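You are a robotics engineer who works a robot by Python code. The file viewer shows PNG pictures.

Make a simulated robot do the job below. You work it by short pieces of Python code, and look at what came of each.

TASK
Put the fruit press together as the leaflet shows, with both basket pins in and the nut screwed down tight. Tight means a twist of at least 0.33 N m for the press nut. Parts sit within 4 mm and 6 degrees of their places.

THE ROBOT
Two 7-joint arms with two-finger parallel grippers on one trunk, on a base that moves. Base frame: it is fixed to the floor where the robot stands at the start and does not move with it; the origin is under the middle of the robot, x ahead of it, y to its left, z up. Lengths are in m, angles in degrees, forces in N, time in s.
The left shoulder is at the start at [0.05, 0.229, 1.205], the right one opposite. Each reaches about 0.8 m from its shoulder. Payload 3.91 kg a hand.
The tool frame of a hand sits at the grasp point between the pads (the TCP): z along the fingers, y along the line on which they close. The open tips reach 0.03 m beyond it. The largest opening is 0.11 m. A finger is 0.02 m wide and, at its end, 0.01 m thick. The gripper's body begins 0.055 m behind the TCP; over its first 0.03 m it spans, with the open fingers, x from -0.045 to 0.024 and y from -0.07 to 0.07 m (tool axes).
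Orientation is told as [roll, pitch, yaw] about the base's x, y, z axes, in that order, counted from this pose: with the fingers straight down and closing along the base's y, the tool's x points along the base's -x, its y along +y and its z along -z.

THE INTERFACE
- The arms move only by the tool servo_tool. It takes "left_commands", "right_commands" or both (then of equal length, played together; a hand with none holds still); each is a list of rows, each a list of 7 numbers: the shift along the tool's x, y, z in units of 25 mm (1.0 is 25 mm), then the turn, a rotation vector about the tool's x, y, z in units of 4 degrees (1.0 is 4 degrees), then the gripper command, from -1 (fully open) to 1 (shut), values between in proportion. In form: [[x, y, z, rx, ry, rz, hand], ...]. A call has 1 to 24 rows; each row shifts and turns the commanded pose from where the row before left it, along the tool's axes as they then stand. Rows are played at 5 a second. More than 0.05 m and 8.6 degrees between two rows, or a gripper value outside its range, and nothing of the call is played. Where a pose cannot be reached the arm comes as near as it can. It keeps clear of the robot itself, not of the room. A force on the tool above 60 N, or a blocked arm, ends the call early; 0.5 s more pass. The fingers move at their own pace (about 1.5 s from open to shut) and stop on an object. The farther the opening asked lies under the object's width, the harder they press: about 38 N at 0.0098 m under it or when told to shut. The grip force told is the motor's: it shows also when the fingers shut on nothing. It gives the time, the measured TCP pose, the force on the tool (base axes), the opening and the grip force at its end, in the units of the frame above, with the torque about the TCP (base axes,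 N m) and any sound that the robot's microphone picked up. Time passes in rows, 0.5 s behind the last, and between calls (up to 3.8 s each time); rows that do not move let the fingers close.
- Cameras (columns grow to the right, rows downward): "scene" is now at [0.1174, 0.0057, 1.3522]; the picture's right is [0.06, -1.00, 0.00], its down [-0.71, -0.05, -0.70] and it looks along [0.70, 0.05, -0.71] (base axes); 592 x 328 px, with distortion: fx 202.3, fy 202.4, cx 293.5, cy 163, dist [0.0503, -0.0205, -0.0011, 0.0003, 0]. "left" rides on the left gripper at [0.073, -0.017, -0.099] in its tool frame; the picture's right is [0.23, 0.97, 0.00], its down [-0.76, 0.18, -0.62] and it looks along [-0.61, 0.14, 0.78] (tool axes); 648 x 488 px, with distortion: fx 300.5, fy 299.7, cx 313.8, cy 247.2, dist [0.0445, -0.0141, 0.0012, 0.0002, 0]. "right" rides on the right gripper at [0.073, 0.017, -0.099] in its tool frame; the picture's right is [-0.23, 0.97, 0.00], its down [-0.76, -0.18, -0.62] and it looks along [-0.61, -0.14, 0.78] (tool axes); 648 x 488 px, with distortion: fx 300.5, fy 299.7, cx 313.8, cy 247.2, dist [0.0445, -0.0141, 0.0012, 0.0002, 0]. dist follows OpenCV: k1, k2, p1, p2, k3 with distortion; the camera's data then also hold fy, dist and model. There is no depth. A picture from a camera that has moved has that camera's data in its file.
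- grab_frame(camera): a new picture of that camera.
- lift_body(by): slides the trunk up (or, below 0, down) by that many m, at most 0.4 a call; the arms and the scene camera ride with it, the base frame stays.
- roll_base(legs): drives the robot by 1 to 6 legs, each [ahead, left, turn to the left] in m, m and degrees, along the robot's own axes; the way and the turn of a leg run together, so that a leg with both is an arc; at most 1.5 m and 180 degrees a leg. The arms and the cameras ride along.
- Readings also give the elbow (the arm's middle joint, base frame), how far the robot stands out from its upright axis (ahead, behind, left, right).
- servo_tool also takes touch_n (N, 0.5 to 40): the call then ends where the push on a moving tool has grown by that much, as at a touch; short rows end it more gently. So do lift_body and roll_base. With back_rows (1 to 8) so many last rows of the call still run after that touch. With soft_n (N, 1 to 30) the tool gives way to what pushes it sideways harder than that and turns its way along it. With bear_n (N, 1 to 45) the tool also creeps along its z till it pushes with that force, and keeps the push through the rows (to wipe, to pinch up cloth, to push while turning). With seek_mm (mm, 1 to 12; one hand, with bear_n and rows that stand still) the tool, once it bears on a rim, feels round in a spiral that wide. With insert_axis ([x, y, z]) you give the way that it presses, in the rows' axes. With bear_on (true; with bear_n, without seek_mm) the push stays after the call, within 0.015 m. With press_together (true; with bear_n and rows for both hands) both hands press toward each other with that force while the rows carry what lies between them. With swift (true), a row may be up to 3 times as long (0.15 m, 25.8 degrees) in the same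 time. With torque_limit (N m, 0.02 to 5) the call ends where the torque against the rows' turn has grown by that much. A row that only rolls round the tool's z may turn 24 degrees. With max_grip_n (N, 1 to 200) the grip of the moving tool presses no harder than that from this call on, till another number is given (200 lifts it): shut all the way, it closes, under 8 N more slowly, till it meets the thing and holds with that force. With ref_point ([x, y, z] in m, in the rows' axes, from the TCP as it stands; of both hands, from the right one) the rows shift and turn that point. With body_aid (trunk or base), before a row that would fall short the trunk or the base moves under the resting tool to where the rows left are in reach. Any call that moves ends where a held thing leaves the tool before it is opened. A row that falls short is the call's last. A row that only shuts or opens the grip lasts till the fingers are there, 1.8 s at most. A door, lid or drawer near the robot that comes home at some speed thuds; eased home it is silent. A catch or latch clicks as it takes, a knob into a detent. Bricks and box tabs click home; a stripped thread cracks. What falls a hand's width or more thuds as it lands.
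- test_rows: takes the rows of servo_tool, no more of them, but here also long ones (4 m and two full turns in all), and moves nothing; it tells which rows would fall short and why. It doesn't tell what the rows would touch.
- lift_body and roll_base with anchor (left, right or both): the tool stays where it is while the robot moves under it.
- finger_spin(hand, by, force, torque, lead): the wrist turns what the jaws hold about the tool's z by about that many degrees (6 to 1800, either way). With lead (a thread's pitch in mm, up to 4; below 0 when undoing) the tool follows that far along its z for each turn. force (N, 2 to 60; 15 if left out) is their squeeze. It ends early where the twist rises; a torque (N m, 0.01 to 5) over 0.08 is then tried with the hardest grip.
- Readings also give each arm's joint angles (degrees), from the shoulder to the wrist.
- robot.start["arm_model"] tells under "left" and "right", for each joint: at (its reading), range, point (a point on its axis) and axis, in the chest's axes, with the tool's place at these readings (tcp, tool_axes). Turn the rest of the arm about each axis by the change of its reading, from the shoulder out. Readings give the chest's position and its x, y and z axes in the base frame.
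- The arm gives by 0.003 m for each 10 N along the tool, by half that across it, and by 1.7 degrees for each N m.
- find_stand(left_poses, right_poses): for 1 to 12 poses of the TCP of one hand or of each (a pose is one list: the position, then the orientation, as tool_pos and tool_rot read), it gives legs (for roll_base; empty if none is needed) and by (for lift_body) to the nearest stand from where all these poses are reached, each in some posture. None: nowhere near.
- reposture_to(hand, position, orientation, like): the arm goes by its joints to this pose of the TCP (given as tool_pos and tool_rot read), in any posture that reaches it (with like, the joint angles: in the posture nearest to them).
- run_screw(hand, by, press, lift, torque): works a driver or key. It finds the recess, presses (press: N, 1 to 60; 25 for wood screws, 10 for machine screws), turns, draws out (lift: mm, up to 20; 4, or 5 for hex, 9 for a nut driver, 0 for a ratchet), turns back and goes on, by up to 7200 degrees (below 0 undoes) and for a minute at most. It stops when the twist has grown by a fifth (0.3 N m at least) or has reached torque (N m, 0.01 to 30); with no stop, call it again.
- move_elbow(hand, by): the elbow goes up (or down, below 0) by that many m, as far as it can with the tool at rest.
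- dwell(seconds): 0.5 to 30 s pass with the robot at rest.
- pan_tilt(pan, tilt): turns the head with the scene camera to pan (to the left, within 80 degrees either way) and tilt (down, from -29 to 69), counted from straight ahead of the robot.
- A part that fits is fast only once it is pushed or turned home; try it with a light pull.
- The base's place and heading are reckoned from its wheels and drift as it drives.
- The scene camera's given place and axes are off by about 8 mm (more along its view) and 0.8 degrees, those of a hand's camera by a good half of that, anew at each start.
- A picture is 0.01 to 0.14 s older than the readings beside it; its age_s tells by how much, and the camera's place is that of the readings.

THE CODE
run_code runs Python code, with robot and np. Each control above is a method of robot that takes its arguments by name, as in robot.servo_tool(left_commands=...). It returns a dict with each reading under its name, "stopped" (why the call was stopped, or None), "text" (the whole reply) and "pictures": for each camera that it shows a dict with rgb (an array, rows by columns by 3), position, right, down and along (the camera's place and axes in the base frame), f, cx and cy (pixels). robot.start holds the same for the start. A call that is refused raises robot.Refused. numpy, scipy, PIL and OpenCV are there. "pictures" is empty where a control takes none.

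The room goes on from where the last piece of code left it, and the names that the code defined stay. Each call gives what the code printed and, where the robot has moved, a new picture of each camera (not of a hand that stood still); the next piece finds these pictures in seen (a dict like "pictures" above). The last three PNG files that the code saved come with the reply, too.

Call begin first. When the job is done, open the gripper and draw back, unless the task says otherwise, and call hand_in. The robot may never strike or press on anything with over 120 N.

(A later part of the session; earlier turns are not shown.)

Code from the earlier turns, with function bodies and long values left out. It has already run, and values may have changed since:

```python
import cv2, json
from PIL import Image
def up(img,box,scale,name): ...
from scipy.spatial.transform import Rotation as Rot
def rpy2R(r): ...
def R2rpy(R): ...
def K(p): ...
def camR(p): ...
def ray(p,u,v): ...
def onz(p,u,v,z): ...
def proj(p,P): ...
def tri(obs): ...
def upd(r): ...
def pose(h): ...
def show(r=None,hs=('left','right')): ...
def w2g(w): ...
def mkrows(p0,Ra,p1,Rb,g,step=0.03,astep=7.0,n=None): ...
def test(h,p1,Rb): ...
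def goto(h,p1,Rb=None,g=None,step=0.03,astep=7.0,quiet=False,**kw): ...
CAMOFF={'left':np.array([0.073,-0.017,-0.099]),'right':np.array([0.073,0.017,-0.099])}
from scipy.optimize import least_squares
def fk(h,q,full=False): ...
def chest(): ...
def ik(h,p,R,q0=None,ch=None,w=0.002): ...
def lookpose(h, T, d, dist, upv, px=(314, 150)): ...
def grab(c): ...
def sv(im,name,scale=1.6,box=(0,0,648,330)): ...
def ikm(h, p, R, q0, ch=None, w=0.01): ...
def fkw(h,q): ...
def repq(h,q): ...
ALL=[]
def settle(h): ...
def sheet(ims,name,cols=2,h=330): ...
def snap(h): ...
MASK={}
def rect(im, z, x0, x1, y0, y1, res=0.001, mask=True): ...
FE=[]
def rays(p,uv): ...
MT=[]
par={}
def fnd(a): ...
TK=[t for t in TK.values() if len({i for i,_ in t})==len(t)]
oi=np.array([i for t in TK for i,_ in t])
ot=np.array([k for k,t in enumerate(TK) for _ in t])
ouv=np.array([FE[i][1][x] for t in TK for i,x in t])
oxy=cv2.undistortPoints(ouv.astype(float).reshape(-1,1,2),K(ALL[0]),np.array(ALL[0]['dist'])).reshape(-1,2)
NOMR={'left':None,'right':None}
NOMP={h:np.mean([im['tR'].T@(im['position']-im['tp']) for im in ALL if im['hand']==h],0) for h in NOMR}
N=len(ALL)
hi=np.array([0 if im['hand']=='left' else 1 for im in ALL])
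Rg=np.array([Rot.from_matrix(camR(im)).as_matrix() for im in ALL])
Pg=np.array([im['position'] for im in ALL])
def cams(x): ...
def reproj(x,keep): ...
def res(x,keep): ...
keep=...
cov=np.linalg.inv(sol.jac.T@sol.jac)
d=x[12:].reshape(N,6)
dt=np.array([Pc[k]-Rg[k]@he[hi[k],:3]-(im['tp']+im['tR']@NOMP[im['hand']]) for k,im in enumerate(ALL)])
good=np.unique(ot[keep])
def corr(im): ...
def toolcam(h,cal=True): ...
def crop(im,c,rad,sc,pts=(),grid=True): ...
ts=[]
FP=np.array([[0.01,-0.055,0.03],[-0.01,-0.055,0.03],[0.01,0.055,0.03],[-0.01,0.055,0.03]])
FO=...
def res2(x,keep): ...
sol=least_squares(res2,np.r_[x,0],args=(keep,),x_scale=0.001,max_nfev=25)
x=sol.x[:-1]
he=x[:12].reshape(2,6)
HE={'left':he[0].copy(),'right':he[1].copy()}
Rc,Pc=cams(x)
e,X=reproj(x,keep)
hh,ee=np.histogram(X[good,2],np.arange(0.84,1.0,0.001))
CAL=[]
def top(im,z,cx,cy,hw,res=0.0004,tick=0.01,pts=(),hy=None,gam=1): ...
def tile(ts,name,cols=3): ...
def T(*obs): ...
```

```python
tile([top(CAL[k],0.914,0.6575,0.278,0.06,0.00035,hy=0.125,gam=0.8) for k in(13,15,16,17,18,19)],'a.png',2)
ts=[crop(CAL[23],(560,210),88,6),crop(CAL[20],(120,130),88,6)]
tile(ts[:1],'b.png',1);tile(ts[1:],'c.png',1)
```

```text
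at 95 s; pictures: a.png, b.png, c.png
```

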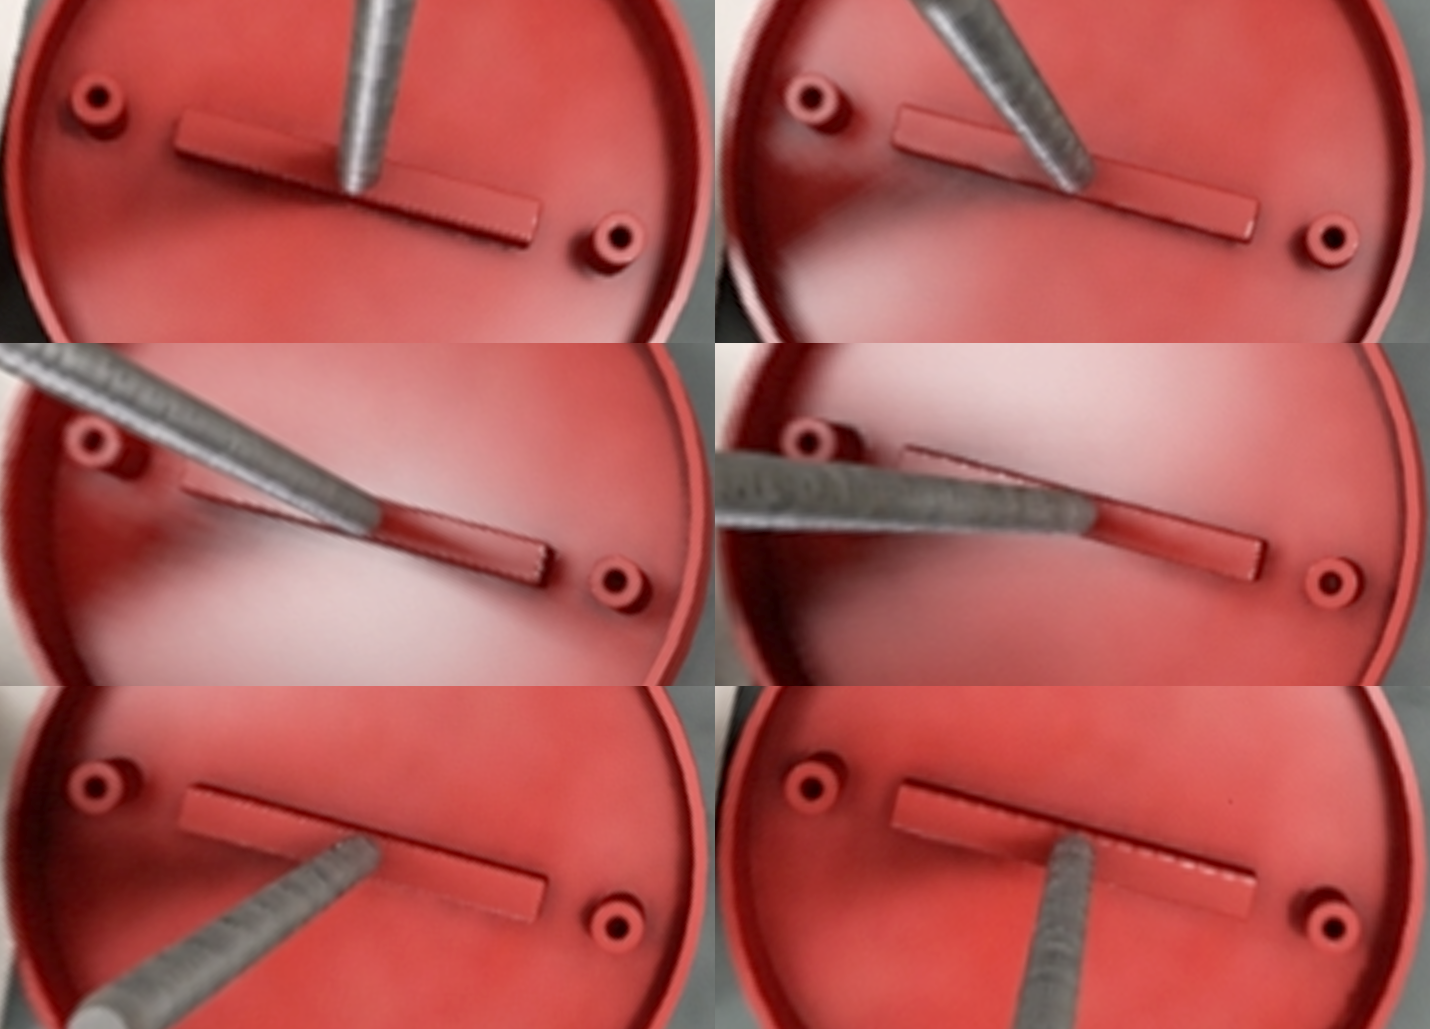

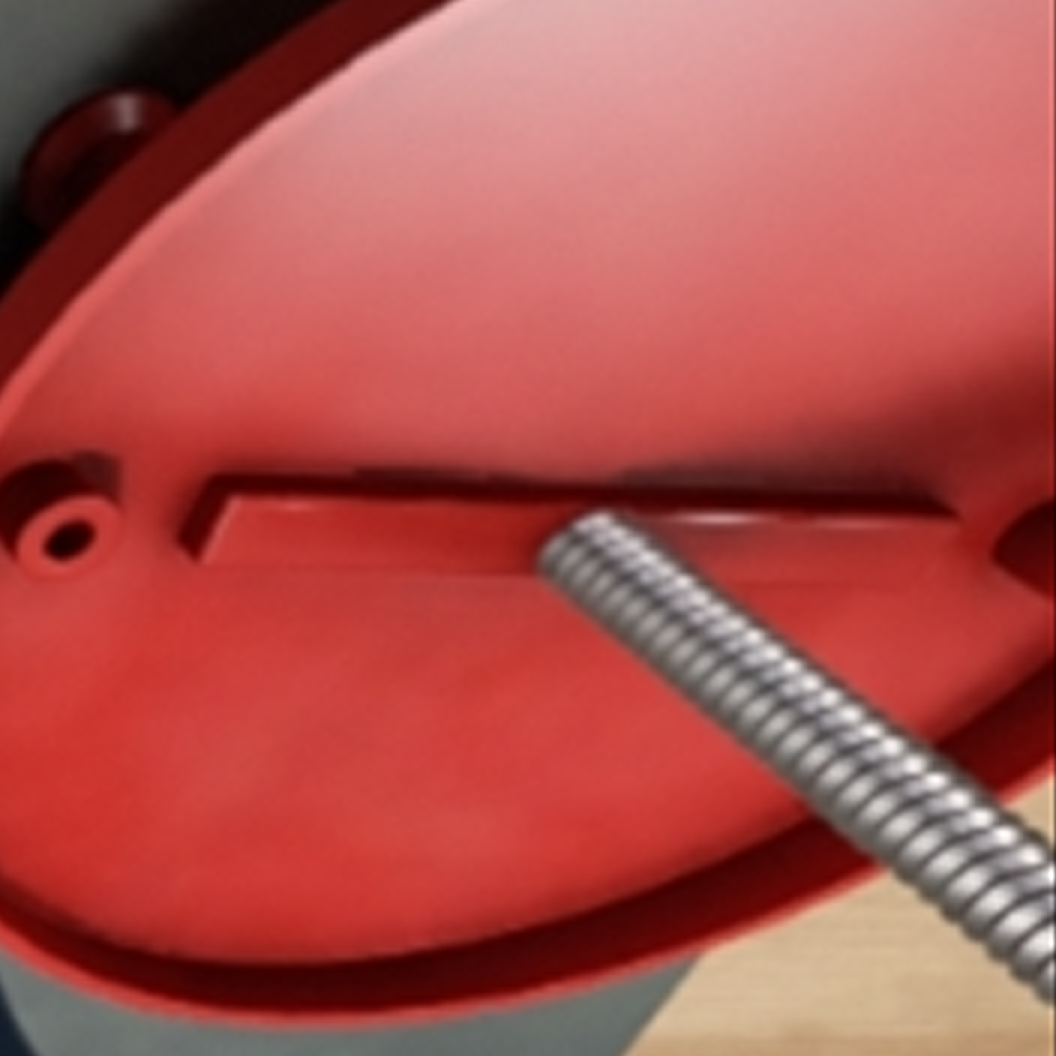

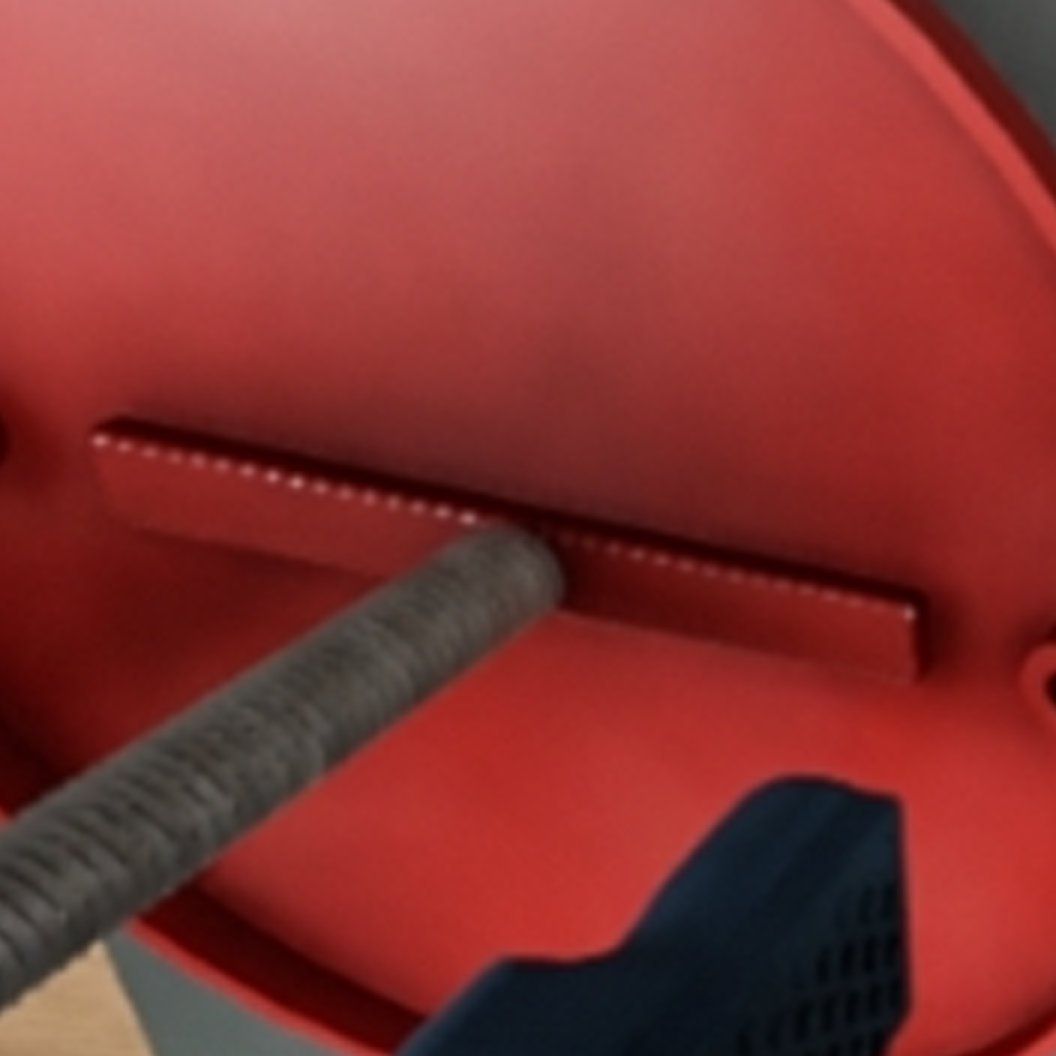

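```python
from scipy.ndimage import map_coordinates,gaussian_filter
def circ(c,r,z,n=24,a0=0,a1=360):
    a=np.radians(np.linspace(a0,a1,n,endpoint=(a1-a0)<360));Pp=np.c_[c[0]+r*np.cos(a),c[1]+r*np.sin(a),np.full(n,z)]
    return Pp,np.c_[-np.sin(a),np.cos(a),np.zeros(n)]
def seg(a,b,n=10,m=0.08):
    a=np.array(a,float);b=np.array(b,float);t=np.linspace(m,1-m,n)[:,None];return a+(b-a)*t,np.tile((b-a)/np.linalg.norm(b-a),(n,1))
def cat(L): return np.vstack([l[0] for l in L]),np.vstack([l[1] for l in L])
def pj(im,Pp):
    Q=(Pp-im['position'])@camR(im);x=Q[:,0]/Q[:,2];y=Q[:,1]/Q[:,2];k1,k2,p1,p2,_=im['dist'];r2=x*x+y*y;g=1+k1*r2+k2*r2*r2
    uv=np.c_[im['f']*(x*g+2*p1*x*y+p2*(r2+2*x*x))+im['cx'],im['fy']*(y*g+p1*(r2+2*y*y)+2*p2*x*y)+im['cy']]
    uv[(Q[:,2]<0.02)|(r2>2.2)]=-100;return uv
def efit(model,p0,ims,free=None,rads=(4,3,2,1.5),thr=4,prior=None,verbose=True):
    p=np.array(p0,float);free=list(range(len(p))) if free is None else list(free);pi=p.copy()
    G=[gaussian_filter(im['rgb'].astype('f4'),(0.6,0.6,0)) for im in ims]
    for rad in rads:
        obs=[]
        for im,g in zip(ims,G):
            Pp,Tt=model(p,im);uv=pj(im,Pp);t=pj(im,Pp+Tt*1e-4)-uv;t/=np.linalg.norm(t,axis=1,keepdims=True)+1e-12;n=np.c_[-t[:,1],t[:,0]]
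            ok=(uv[:,0]>4)&(uv[:,0]<im['rgb'].shape[1]-5)&(uv[:,1]>4)&(uv[:,1]<im['rgb'].shape[0]-5)
            mk=im.get('mask',MASK.get(im.get('hand')))
            if mk is not None: ok[ok]&=mk[uv[ok,1].astype(int),uv[ok,0].astype(int)]>0
            ss=np.arange(-rad-0.5,rad+0.51,0.25);S=uv[:,None]+n[:,None]*ss[None,:,None]
            pr=np.stack([map_coordinates(g[...,c],[S[...,1],S[...,0]],order=3,mode='nearest',prefilter=False) for c in range(3)],-1)
            gr=np.linalg.norm(pr[:,2:]-pr[:,:-2],axis=-1)*2;s2=ss[1:-1]
            loc=np.zeros_like(gr);loc[:,1:-1]=gr[:,1:-1]*((gr[:,1:-1]>=gr[:,:-2])&(gr[:,1:-1]>=gr[:,2:]))
            k=np.argmax(loc*np.exp(-0.5*(s2/rad)**2),1);ar=np.arange(len(k));ok&=loc[ar,k]>thr;k=np.clip(k,1,len(s2)-2)
            a,b,c=gr[ar,k-1],gr[ar,k],gr[ar,k+1];off=s2[k]+0.25*np.clip(0.5*(a-c)/(a-2*b+c-1e-9),-1,1)
            obs.append((ok,n[ok],(uv+n*off[:,None])[ok]))
        def f(z):
            q=p.copy();q[free]=z
            r=np.concatenate([((pj(im,model(q,im)[0])[ok]-tg)*n).sum(1) for im,(ok,n,tg) in zip(ims,obs)])
            if prior is not None: r=np.r_[r,((q-pi)/np.array(prior))[free]*0.4]
            return r
        so=least_squares(f,p[free],loss='cauchy',f_scale=max(0.4,rad/4),x_scale='jac');p[free]=so.x
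    if verbose: print('fit',p,'n',len(so.fun),'med',round(float(np.median(np.abs(so.fun))),2))
    return p
def over(model,p,im,sc=5,pad=8,gam=1):
    uv=pj(im,model(p,im)[0]);uv=uv[(uv[:,0]>-50)&(uv[:,0]<700)&(uv[:,1]>-50)&(uv[:,1]<540)];lo=uv.min(0);hi_=uv.max(0)
    rad=int((hi_-lo).max()/2+pad);sc=max(1,min(sc,int(560/(2*rad))))
    i2=dict(im)
    if gam!=1:i2['rgb']=(255*(im['rgb']/255.)**gam).astype('u1')
    x0=(lo+hi_)/2;o=crop(i2,x0,rad,sc);X0=int(round(x0[0]))-rad;Y0=int(round(x0[1]))-rad
    for u,v in uv: cv2.circle(o,(int(round((u-X0)*sc+(sc-1)/2)),int(round((v-Y0)*sc+(sc-1)/2))),1,(0,255,255),-1)
    return o
def ax(deg): a=np.radians(deg);return np.array([np.cos(a),np.sin(a),0]),np.array([-np.sin(a),np.cos(a),0])
EZ=np.array([0,0,1.])
def m_press(p,im):
    cx,cy,yaw,ds,zs,rh,ro,zr,ri,rw,rl,zb,zt,rt=p;c=np.array([cx,cy,0]);ex,ey=ax(yaw);L=[]
    for sg in(-1,1): L+=[circ(c+sg*ds*ey,rh,zs,16)]
    L+=[circ(c,ro,zr,60),circ(c,ri,zr,60)]
    for sg in(-1,1):
        for s2 in (-1,1): L+=[seg(c+sg*rw*ex+s2*0.015*ey+zb*EZ,c+sg*rw*ex+s2*rl*ey+zb*EZ,8)]
        L+=[seg(c-rw*ex+sg*rl*ey+zb*EZ,c+rw*ex+sg*rl*ey+zb*EZ,4,0.2)]
    L+=[circ(c,rt,zt,16)]
    return cat(L)
pp=efit(m_press,[0.6575,0.278,-15,0.094,0.9155,0.0042,0.124,0.919,0.119,0.0075,0.065,0.9095,1.063,0.006],CAL[13:21],rads=(3,2,1.5,1.2))
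tile([over(m_press,pp,CAL[k]) for k in(13,16,18,19)],'a.png',2)
```

```text
fit [  0.6581   0.2777 -15.0008   0.094    0.9163   0.0041   0.1221   0.9182
   0.1177   0.007    0.0651   0.9103   1.0641   0.006 ] n 1479 med 0.15
at 95 s; pictures: a.png
```

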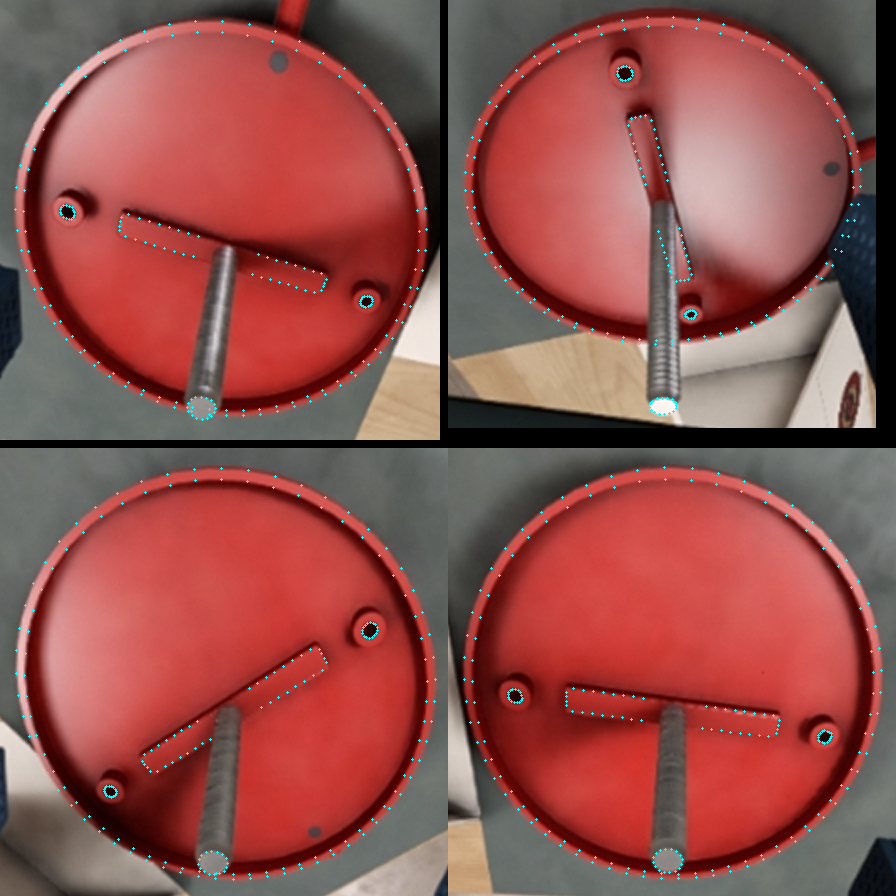

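```python
def gridtop(ims,z,x0,x1,y0,y1,res=0.0005,tick=0.02,med=True):
    st=[]
    for im in ims:
        o,mk,u,v=rect(im,z,x0,x1,y0,y1,res);o=o.astype('f4');o[mk==0]=np.nan;st.append(o)
    import warnings
    with warnings.catch_warnings():
        warnings.simplefilter('ignore');o=np.nan_to_num(np.nanmedian(st,0)).astype('u1')
    for x_ in np.arange(np.ceil(x0/tick)*tick,x1,tick):
        r_=int(round((x1-x_)/res));cv2.putText(o,f'{x_:.2f}',(2,r_+4),0,0.4,(255,255,0),1)
        for y_ in np.arange(np.ceil(y0/tick)*tick,y1,tick):
            c_=int(round((y1-y_)/res));cv2.circle(o,(c_,r_),1,(255,255,0),-1)
    for y_ in np.arange(np.ceil(y0/tick)*tick,y1,tick): cv2.putText(o,f'{y_:.2f}',(int((y1-y_)/res)-16,12),0,0.35,(255,255,0),1)
    return o
ii=CAL[:13]+CAL[20:24]
Image.fromarray(gridtop(ii,0.873,0.36,0.86,-0.44,0.06)).save('a.png')
Image.fromarray(gridtop(ii,0.957,0.36,0.86,-0.44,0.06)).save('b.png')
```

```text
at 95 s; pictures: a.png, b.png
```

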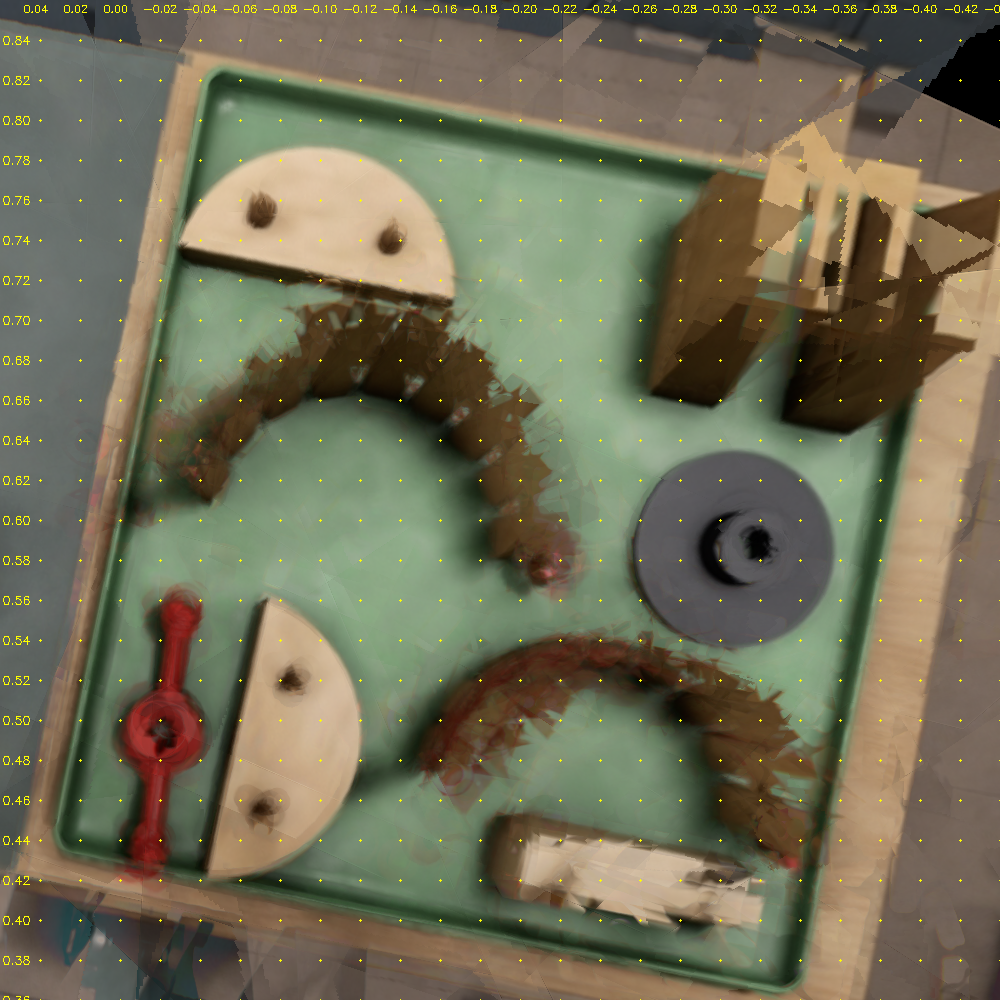

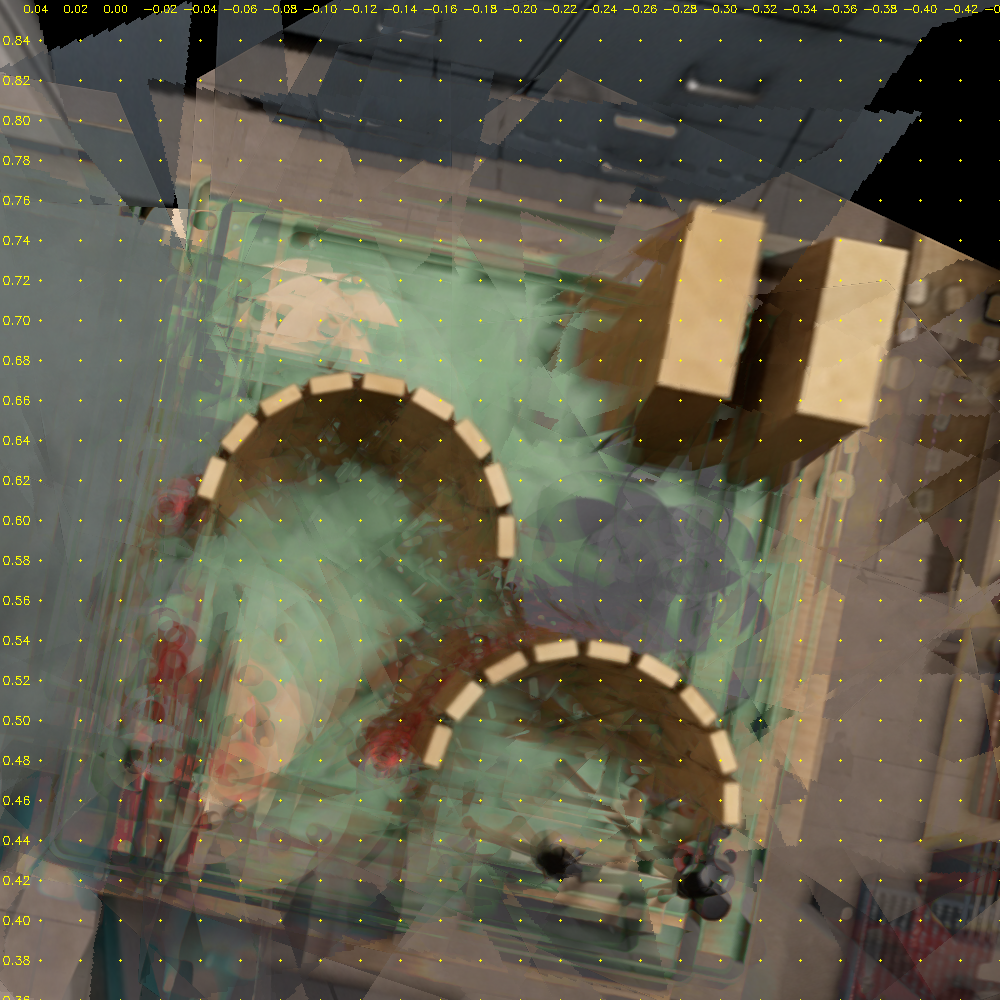

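```python
def m_plate(p,im):
    cx,cy,yaw,R_,off,zt,pa,pb,pr,pz=p;c=np.array([cx,cy,0]);ex,ey=ax(yaw);a=np.degrees(np.arccos(off/R_));hl=np.sqrt(R_**2-off**2)
    L=[circ(c,R_,zt,30,yaw-a+3,yaw+a-3),seg(c+off*ex-hl*ey+zt*EZ,c+off*ex+hl*ey+zt*EZ,20)]
    for sg in(-1,1):L.append(circ(c+pa*ex+sg*pb*ey,pr,pz,12))
    return cat(L)
print(T((1,381,81),(2,294,127),(9,229,144),(8,186,77)),T((1,380,146),(2,325.5,181),(9,285,132),(8,251,86)))
pA=efit(m_plate,[0.494,-0.048,-102,0.073,0.011,0.873,0.03,0.033,0.005,0.888],[CAL[k] for k in(0,1,2,3,8,9,10,12,21,23)],rads=(5,3,2,1.5))
pB=efit(m_plate,[0.713,-0.101,-11,0.073,0.011,0.870,0.035,0.033,0.005,0.888],[CAL[k] for k in(4,6,7,8,9,10,20)],rads=(5,3,2,1.5))
tile([over(m_plate,pA,CAL[k]) for k in(1,2,21)]+[over(m_plate,pB,CAL[k]) for k in(4,8,7)],'a.png',3)
def m_bask(p,im,lugs=True):
    cx,cy,yaw,ri,ro,zt,hw,da,ld,zu,zl,lh,lo=p[:13];c=np.array([cx,cy,0]);L=[]
    for k in range(-4,5):
        ex,ey=ax(yaw+k*da)
        for r_ in(ri,ro):L.append(seg(c+r_*ex-hw*ey+zt*EZ,c+r_*ex+hw*ey+zt*EZ,4,0.2))
        for sg in(-1,1):L.append(seg(c+ri*ex+sg*hw*ey+zt*EZ,c+ro*ex+sg*hw*ey+zt*EZ,2,0.35))
    ex,ey=ax(yaw)
    if lugs:
        for sg,z_ in((1,zu),(-1,zl)):L+=[circ(c+sg*ld*ey,lh,z_,12),circ(c+sg*ld*ey,lo,z_,12)]
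    return cat(L)
print('lugs',T((2,431,223),(3,371,154),(4,395,37),(9,358,24),(10,278,88)),T((3,196,173),(4,175,86),(6,358,85),(7,325,116),(12,339,87)))
print('lugs2',T((0,435,77),(1,324,142),(2,256,203),(8,211,160),(12,315,209)),T((0,250,113),(1,157,149)))
```

```text
(array([ 0.457 , -0.0711,  0.8873]), [0.001, 0.001, 0.0004, 0.0014]) (array([ 0.5197, -0.0843,  0.8906]), [0.0012, 0.0009, 0.0021, 0.0013])
fit [   0.495    -0.0486 -102.4003    0.07      0.0092    0.8802    0.0298
    0.0321    0.0069    0.8874] n 683 med 0.17
code33:3: RuntimeWarning: invalid value encountered in arccos
  cx,cy,yaw,R_,off,zt,pa,pb,pr,pz=p;c=np.array([cx,cy,0]);ex,ey=ax(yaw);a=np.degrees(np.arccos(off/R_));hl=np.sqrt(R_**2-off**2)
code33:3: RuntimeWarning: invalid value encountered in sqrt
  cx,cy,yaw,R_,off,zt,pa,pb,pr,pz=p;c=np.array([cx,cy,0]);ex,ey=ax(yaw);a=np.degrees(np.arccos(off/R_));hl=np.sqrt(R_**2-off**2)
fit [  0.7117  -0.0956 -11.2359   0.0702   0.0091   0.8795   0.0345   0.0283
   0.       0.8912] n 379 med 0.16
lugs (array([ 0.6119, -0.0247,  0.9385]), [0.0001, 0.0003, 0.0004, 0.0001, 0.0007]) (array([ 0.5759, -0.208 ,  0.893 ]), [0.0014, 0.0009, 0.0002, 0.0012, 0.0009])
lugs2 (array([ 0.4776, -0.1383,  0.9389]), [0.0006, 0.0006, 0.001, 0.0011, 0.0007]) (array([ 0.4437, -0.3247,  0.8843]), [0.0003, 0.0003])
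at 95 s; pictures: a.png
```

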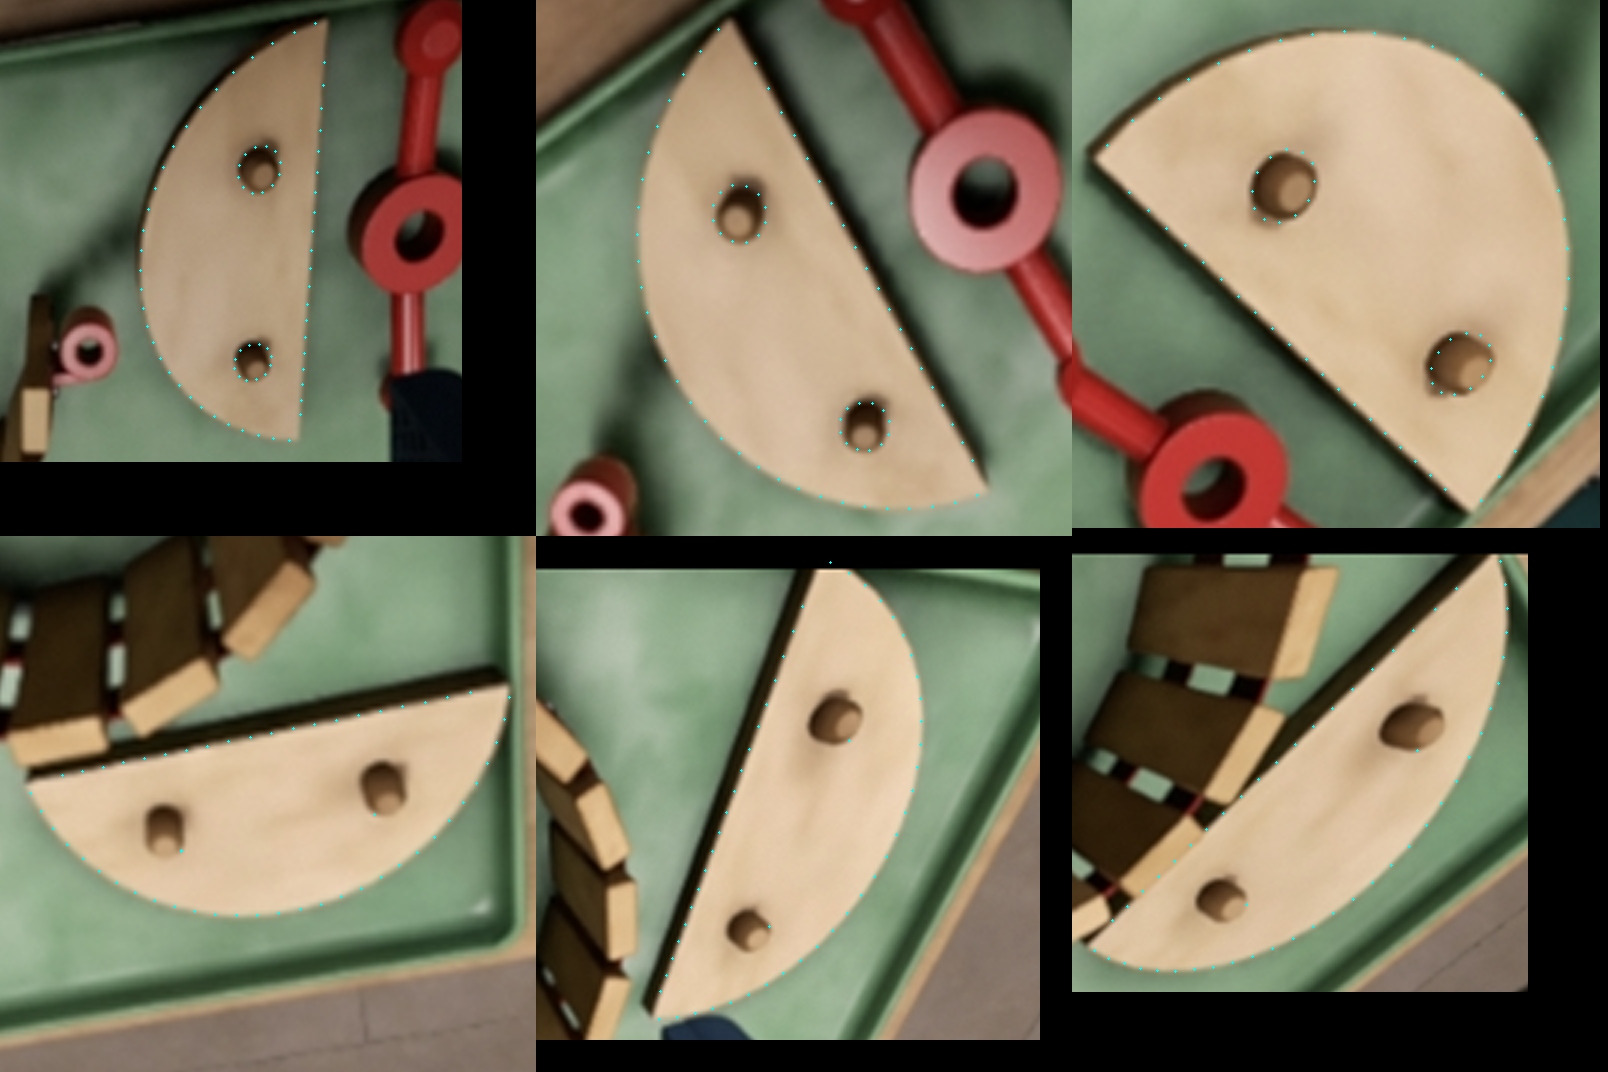

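```python
b1=efit(m_bask,[0.593,-0.117,-11,0.073,0.081,0.957,0.0105,20,0.094,0.9385,0.893,0.004,0.009],[CAL[k] for k in(1,3,4,5,6,7,8,9,10,11,12,20)],rads=(3,2,1.5,1.2))
b2=efit(m_bask,[0.459,-0.231,-11,0.073,0.081,0.957,0.0105,20,0.094,0.9385,0.893,0.004,0.009],[CAL[k] for k in(0,1,3,6,7,8,9,11,12)],rads=(3,2,1.5,1.2))
tile([over(m_bask,b1,CAL[k]) for k in(4,7,12)]+[over(m_bask,b2,CAL[k]) for k in(0,1,8)],'a.png',3)
def m_block(p,im):
    cx,cy,yaw,hl,hw,zt=p[:6];c=np.array([cx,cy,zt]);ex,ey=ax(yaw);L=[]
    for sg in(-1,1):L+=[seg(c-hl*ex+sg*hw*ey,c+hl*ex+sg*hw*ey,12),seg(c+sg*hl*ex-hw*ey,c+sg*hl*ex+hw*ey,6)]
    return cat(L)
print(T((5,216,186),(4,131,228),(6,324,232),(7,345,222)),T((5,258,193),(4,166,243),(6,359,222),(7,373,199)))
```

```text
fit [  0.5933  -0.1168 -11.2688   0.0721   0.0801   0.9569   0.0103  19.975
   0.0939   0.9411   0.897    0.0042   0.0088] n 1543 med 0.26
fit [  0.4597  -0.2296 -11.0543   0.0721   0.0802   0.9571   0.0103  19.964
   0.0938   0.9412   0.8973   0.0041   0.0089] n 1076 med 0.18
(array([ 0.649, -0.292,  0.961]), [0.0038, 0.0076, 0.0087, 0.0176]) (array([ 0.6564, -0.2534,  0.9771]), [0.0035, 0.0188, 0.0073, 0.0229])
at 95 s; pictures: a.png
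```

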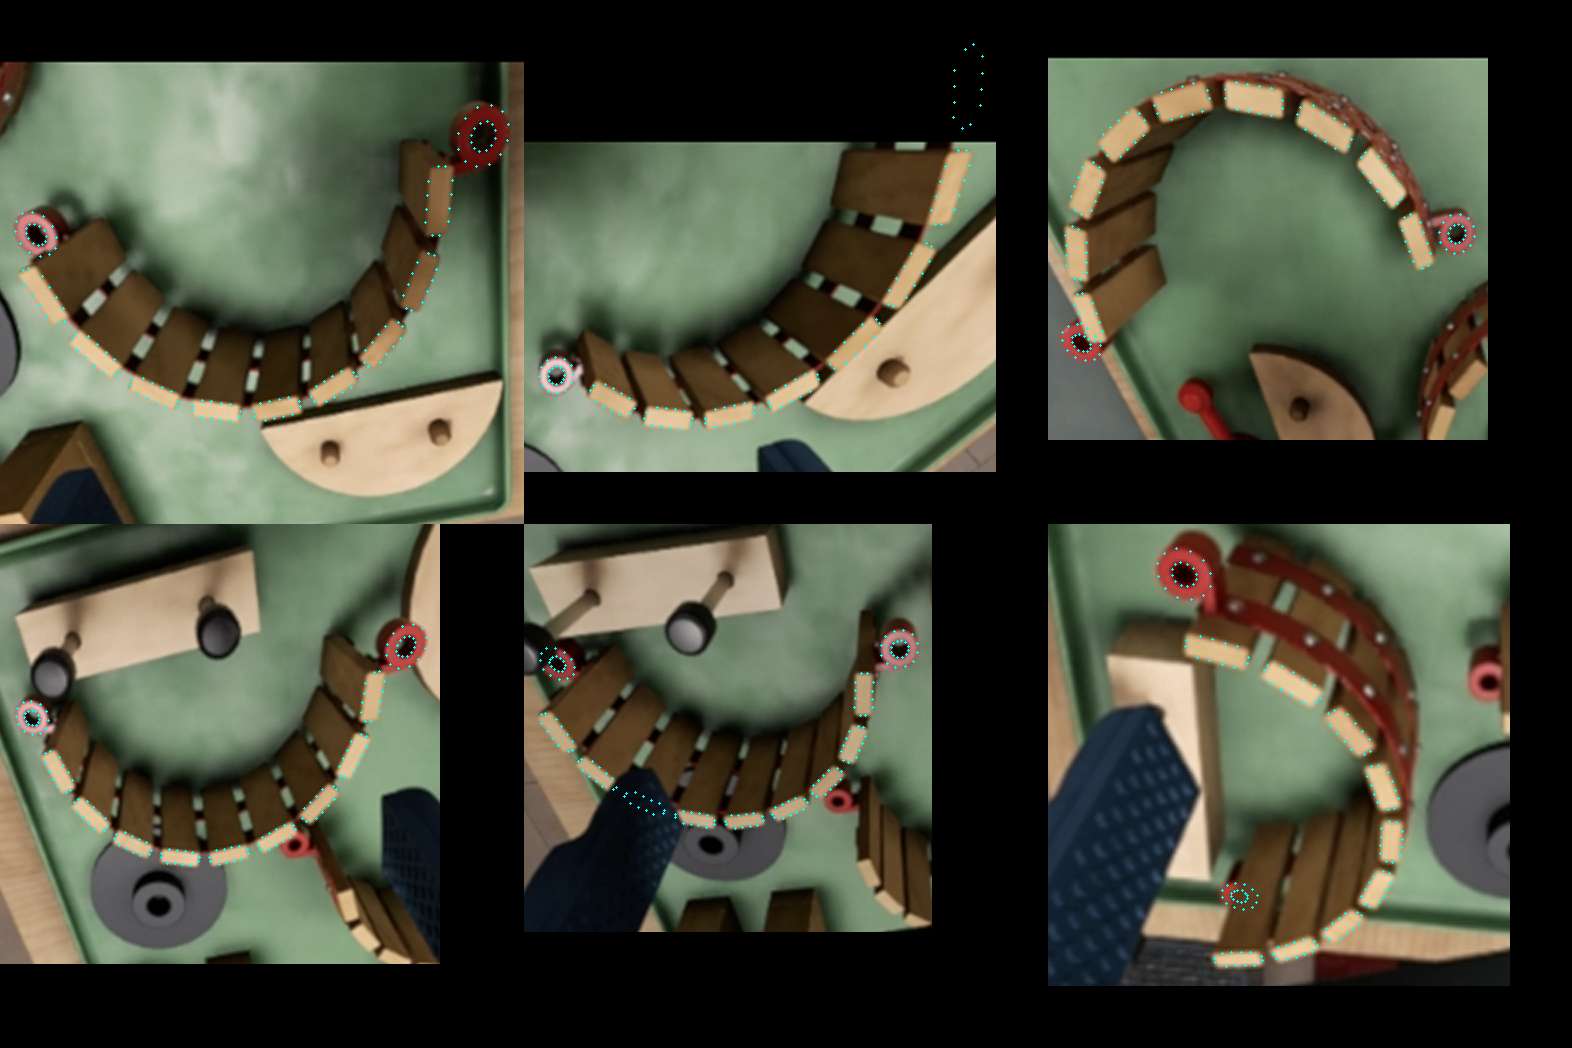

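```python
tile([gridtop([CAL[k] for k in(4,5,6,7,10,11)],z,0.62,0.78,-0.42,-0.24) for z in(0.955,0.96,0.965,0.97)]+[gridtop(ii,z,0.42,0.58,-0.11,0.07) for z in(0.88,0.885,0.89,0.895)]+[gridtop(ii,z,0.50,0.66,-0.40,-0.22) for z in(0.868,0.88,0.885,0.89)]+[gridtop([CAL[k] for k in(0,1,2,7,12)],z,0.36,0.52,-0.35,-0.17) for z in(0.89,0.97,0.98,0.99)],'b.png',4)
```

```text
at 95 s; pictures: b.png
```

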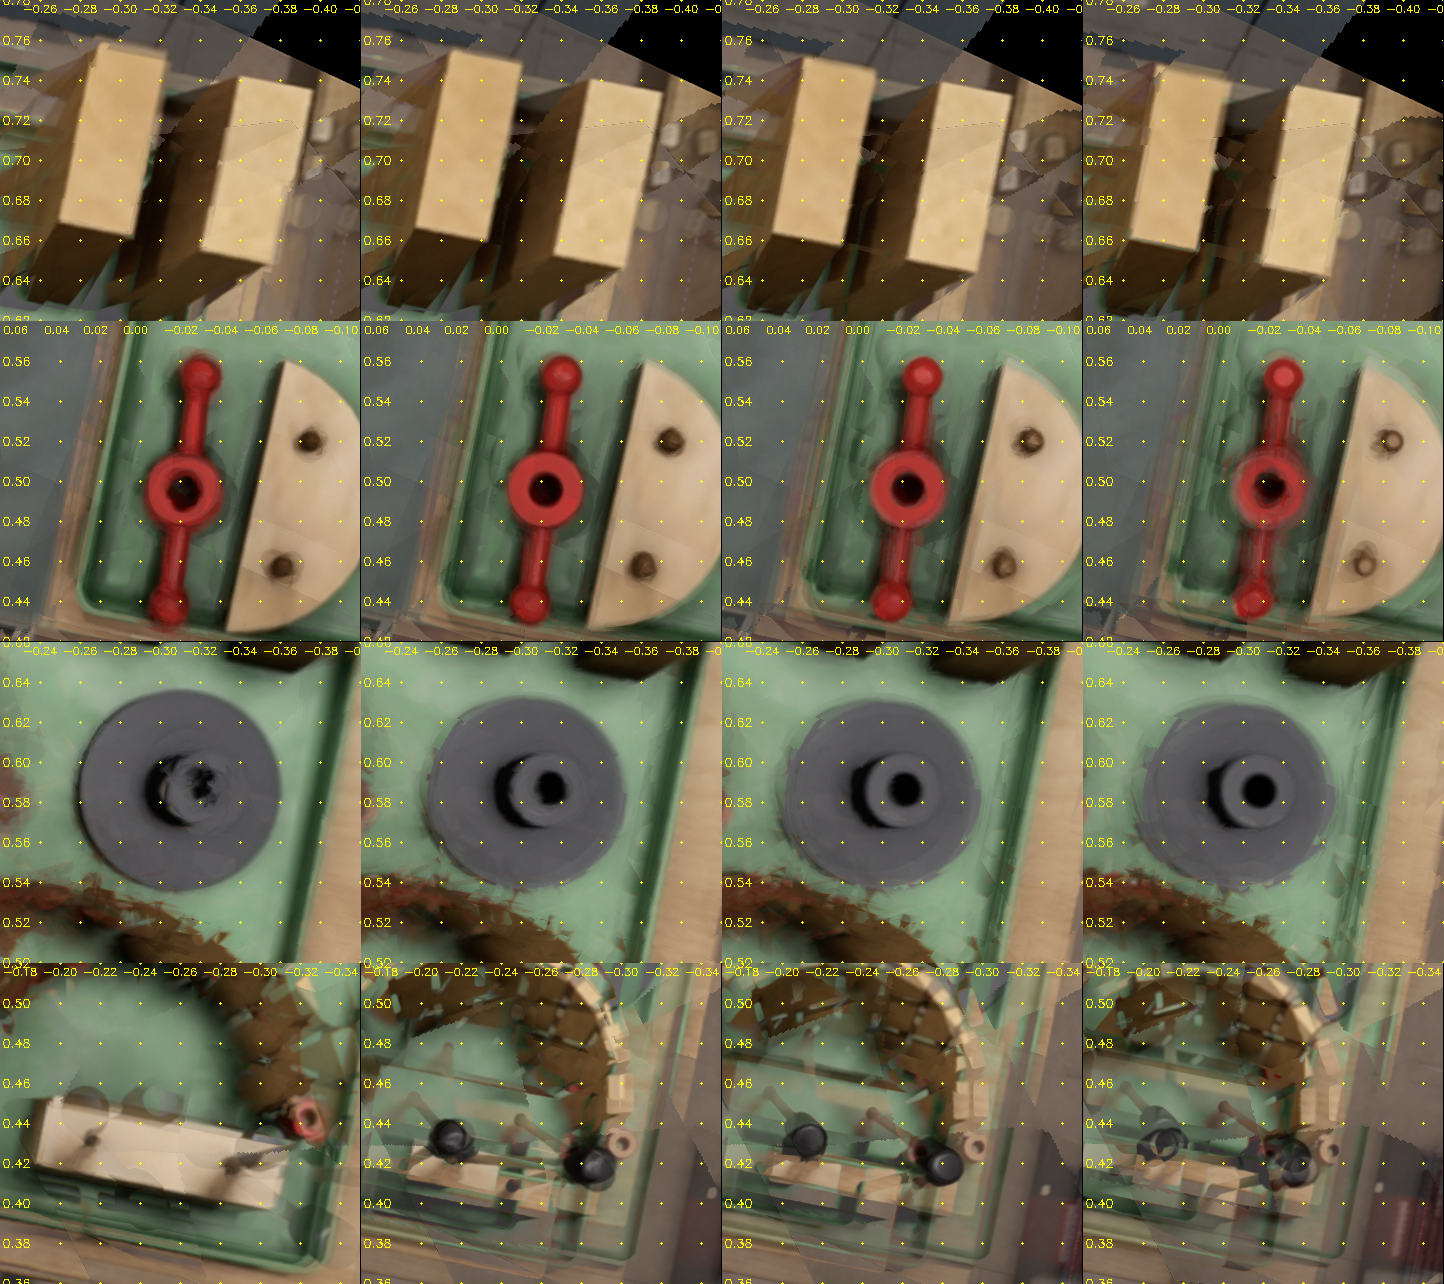

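```python
k1=efit(m_block,[0.708,-0.293,-12,0.045,0.018,0.961],[CAL[k] for k in(4,5,6,7,10,11)],rads=(4,3,2,1.5))
k2=efit(m_block,[0.693,-0.361,-12,0.045,0.018,0.961],[CAL[k] for k in(4,5,6,7,10,11)],rads=(4,3,2,1.5))
def m_disc(p,im):
    cx,cy,ro,z0,rb,rh,z1=p;c=[cx,cy];return cat([circ(c,ro,z0,40),circ(c,rb,z1,20),circ(c,rh,z1,16)])
dc=efit(m_disc,[0.586,-0.309,0.05,0.868,0.018,0.0085,0.889],[CAL[k] for k in(0,3,4,5,6,7,8,9,11,12)],rads=(3,2,1.5))
def m_nut(p,im):
    cx,cy,yaw,ro,rh,z1,L_,rk,zk=p;c=np.array([cx,cy,0]);ex,ey=ax(yaw);return cat([circ(c,ro,z1,24),circ(c,rh,z1,16),circ(c+L_*ex,rk,zk,10),circ(c-L_*ex,rk,zk,10)])
nt=efit(m_nut,[0.4957,-0.022,-8,0.018,0.0085,0.886,0.057,0.005,0.896],[CAL[k] for k in(0,1,2,8,9,10,12,21,23)],rads=(3,2,1.5))
def m_pin(p,im): return circ(p[:2],p[2],p[3],16)
n1=efit(m_pin,[0.432,-0.2125,0.007,0.982],[CAL[k] for k in(0,1,2,7,12)],rads=(2,1.5))
n2=efit(m_pin,[0.418,-0.281,0.007,0.982],[CAL[k] for k in(0,1,2,7)],rads=(2,1.5))
tile([over(m_block,k1,CAL[5]),over(m_block,k2,CAL[5]),over(m_disc,dc,CAL[5]),over(m_nut,nt,CAL[21]),over(m_nut,nt,CAL[20],gam=0.7),over(m_pin,n1,CAL[1],pad=40,gam=0.6)],'a.png',3)
tile([crop(CAL[20],(470,165),85,6),crop(CAL[20],(545,250),85,6)],'b.png',1)
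```

```text
fit [  0.7061  -0.2922 -11.1694   0.045    0.0181   0.9625] n 133 med 0.09
fit [  0.6927  -0.3606 -11.4491   0.0451   0.0181   0.9624] n 101 med 0.11
fit [ 0.5858 -0.3088  0.0497  0.8704  0.0181  0.0087  0.8876] n 699 med 0.2
fit [ 0.4959 -0.0224 -7.8305  0.0187  0.0082  0.8869  0.0569  0.0048  0.8945] n 486 med 0.21
fit [ 0.4325 -0.2131  0.0073  0.9813] n 67 med 0.5
fit [ 0.4188 -0.281   0.0075  0.9819] n 57 med 0.36
at 95 s; pictures: a.png
```

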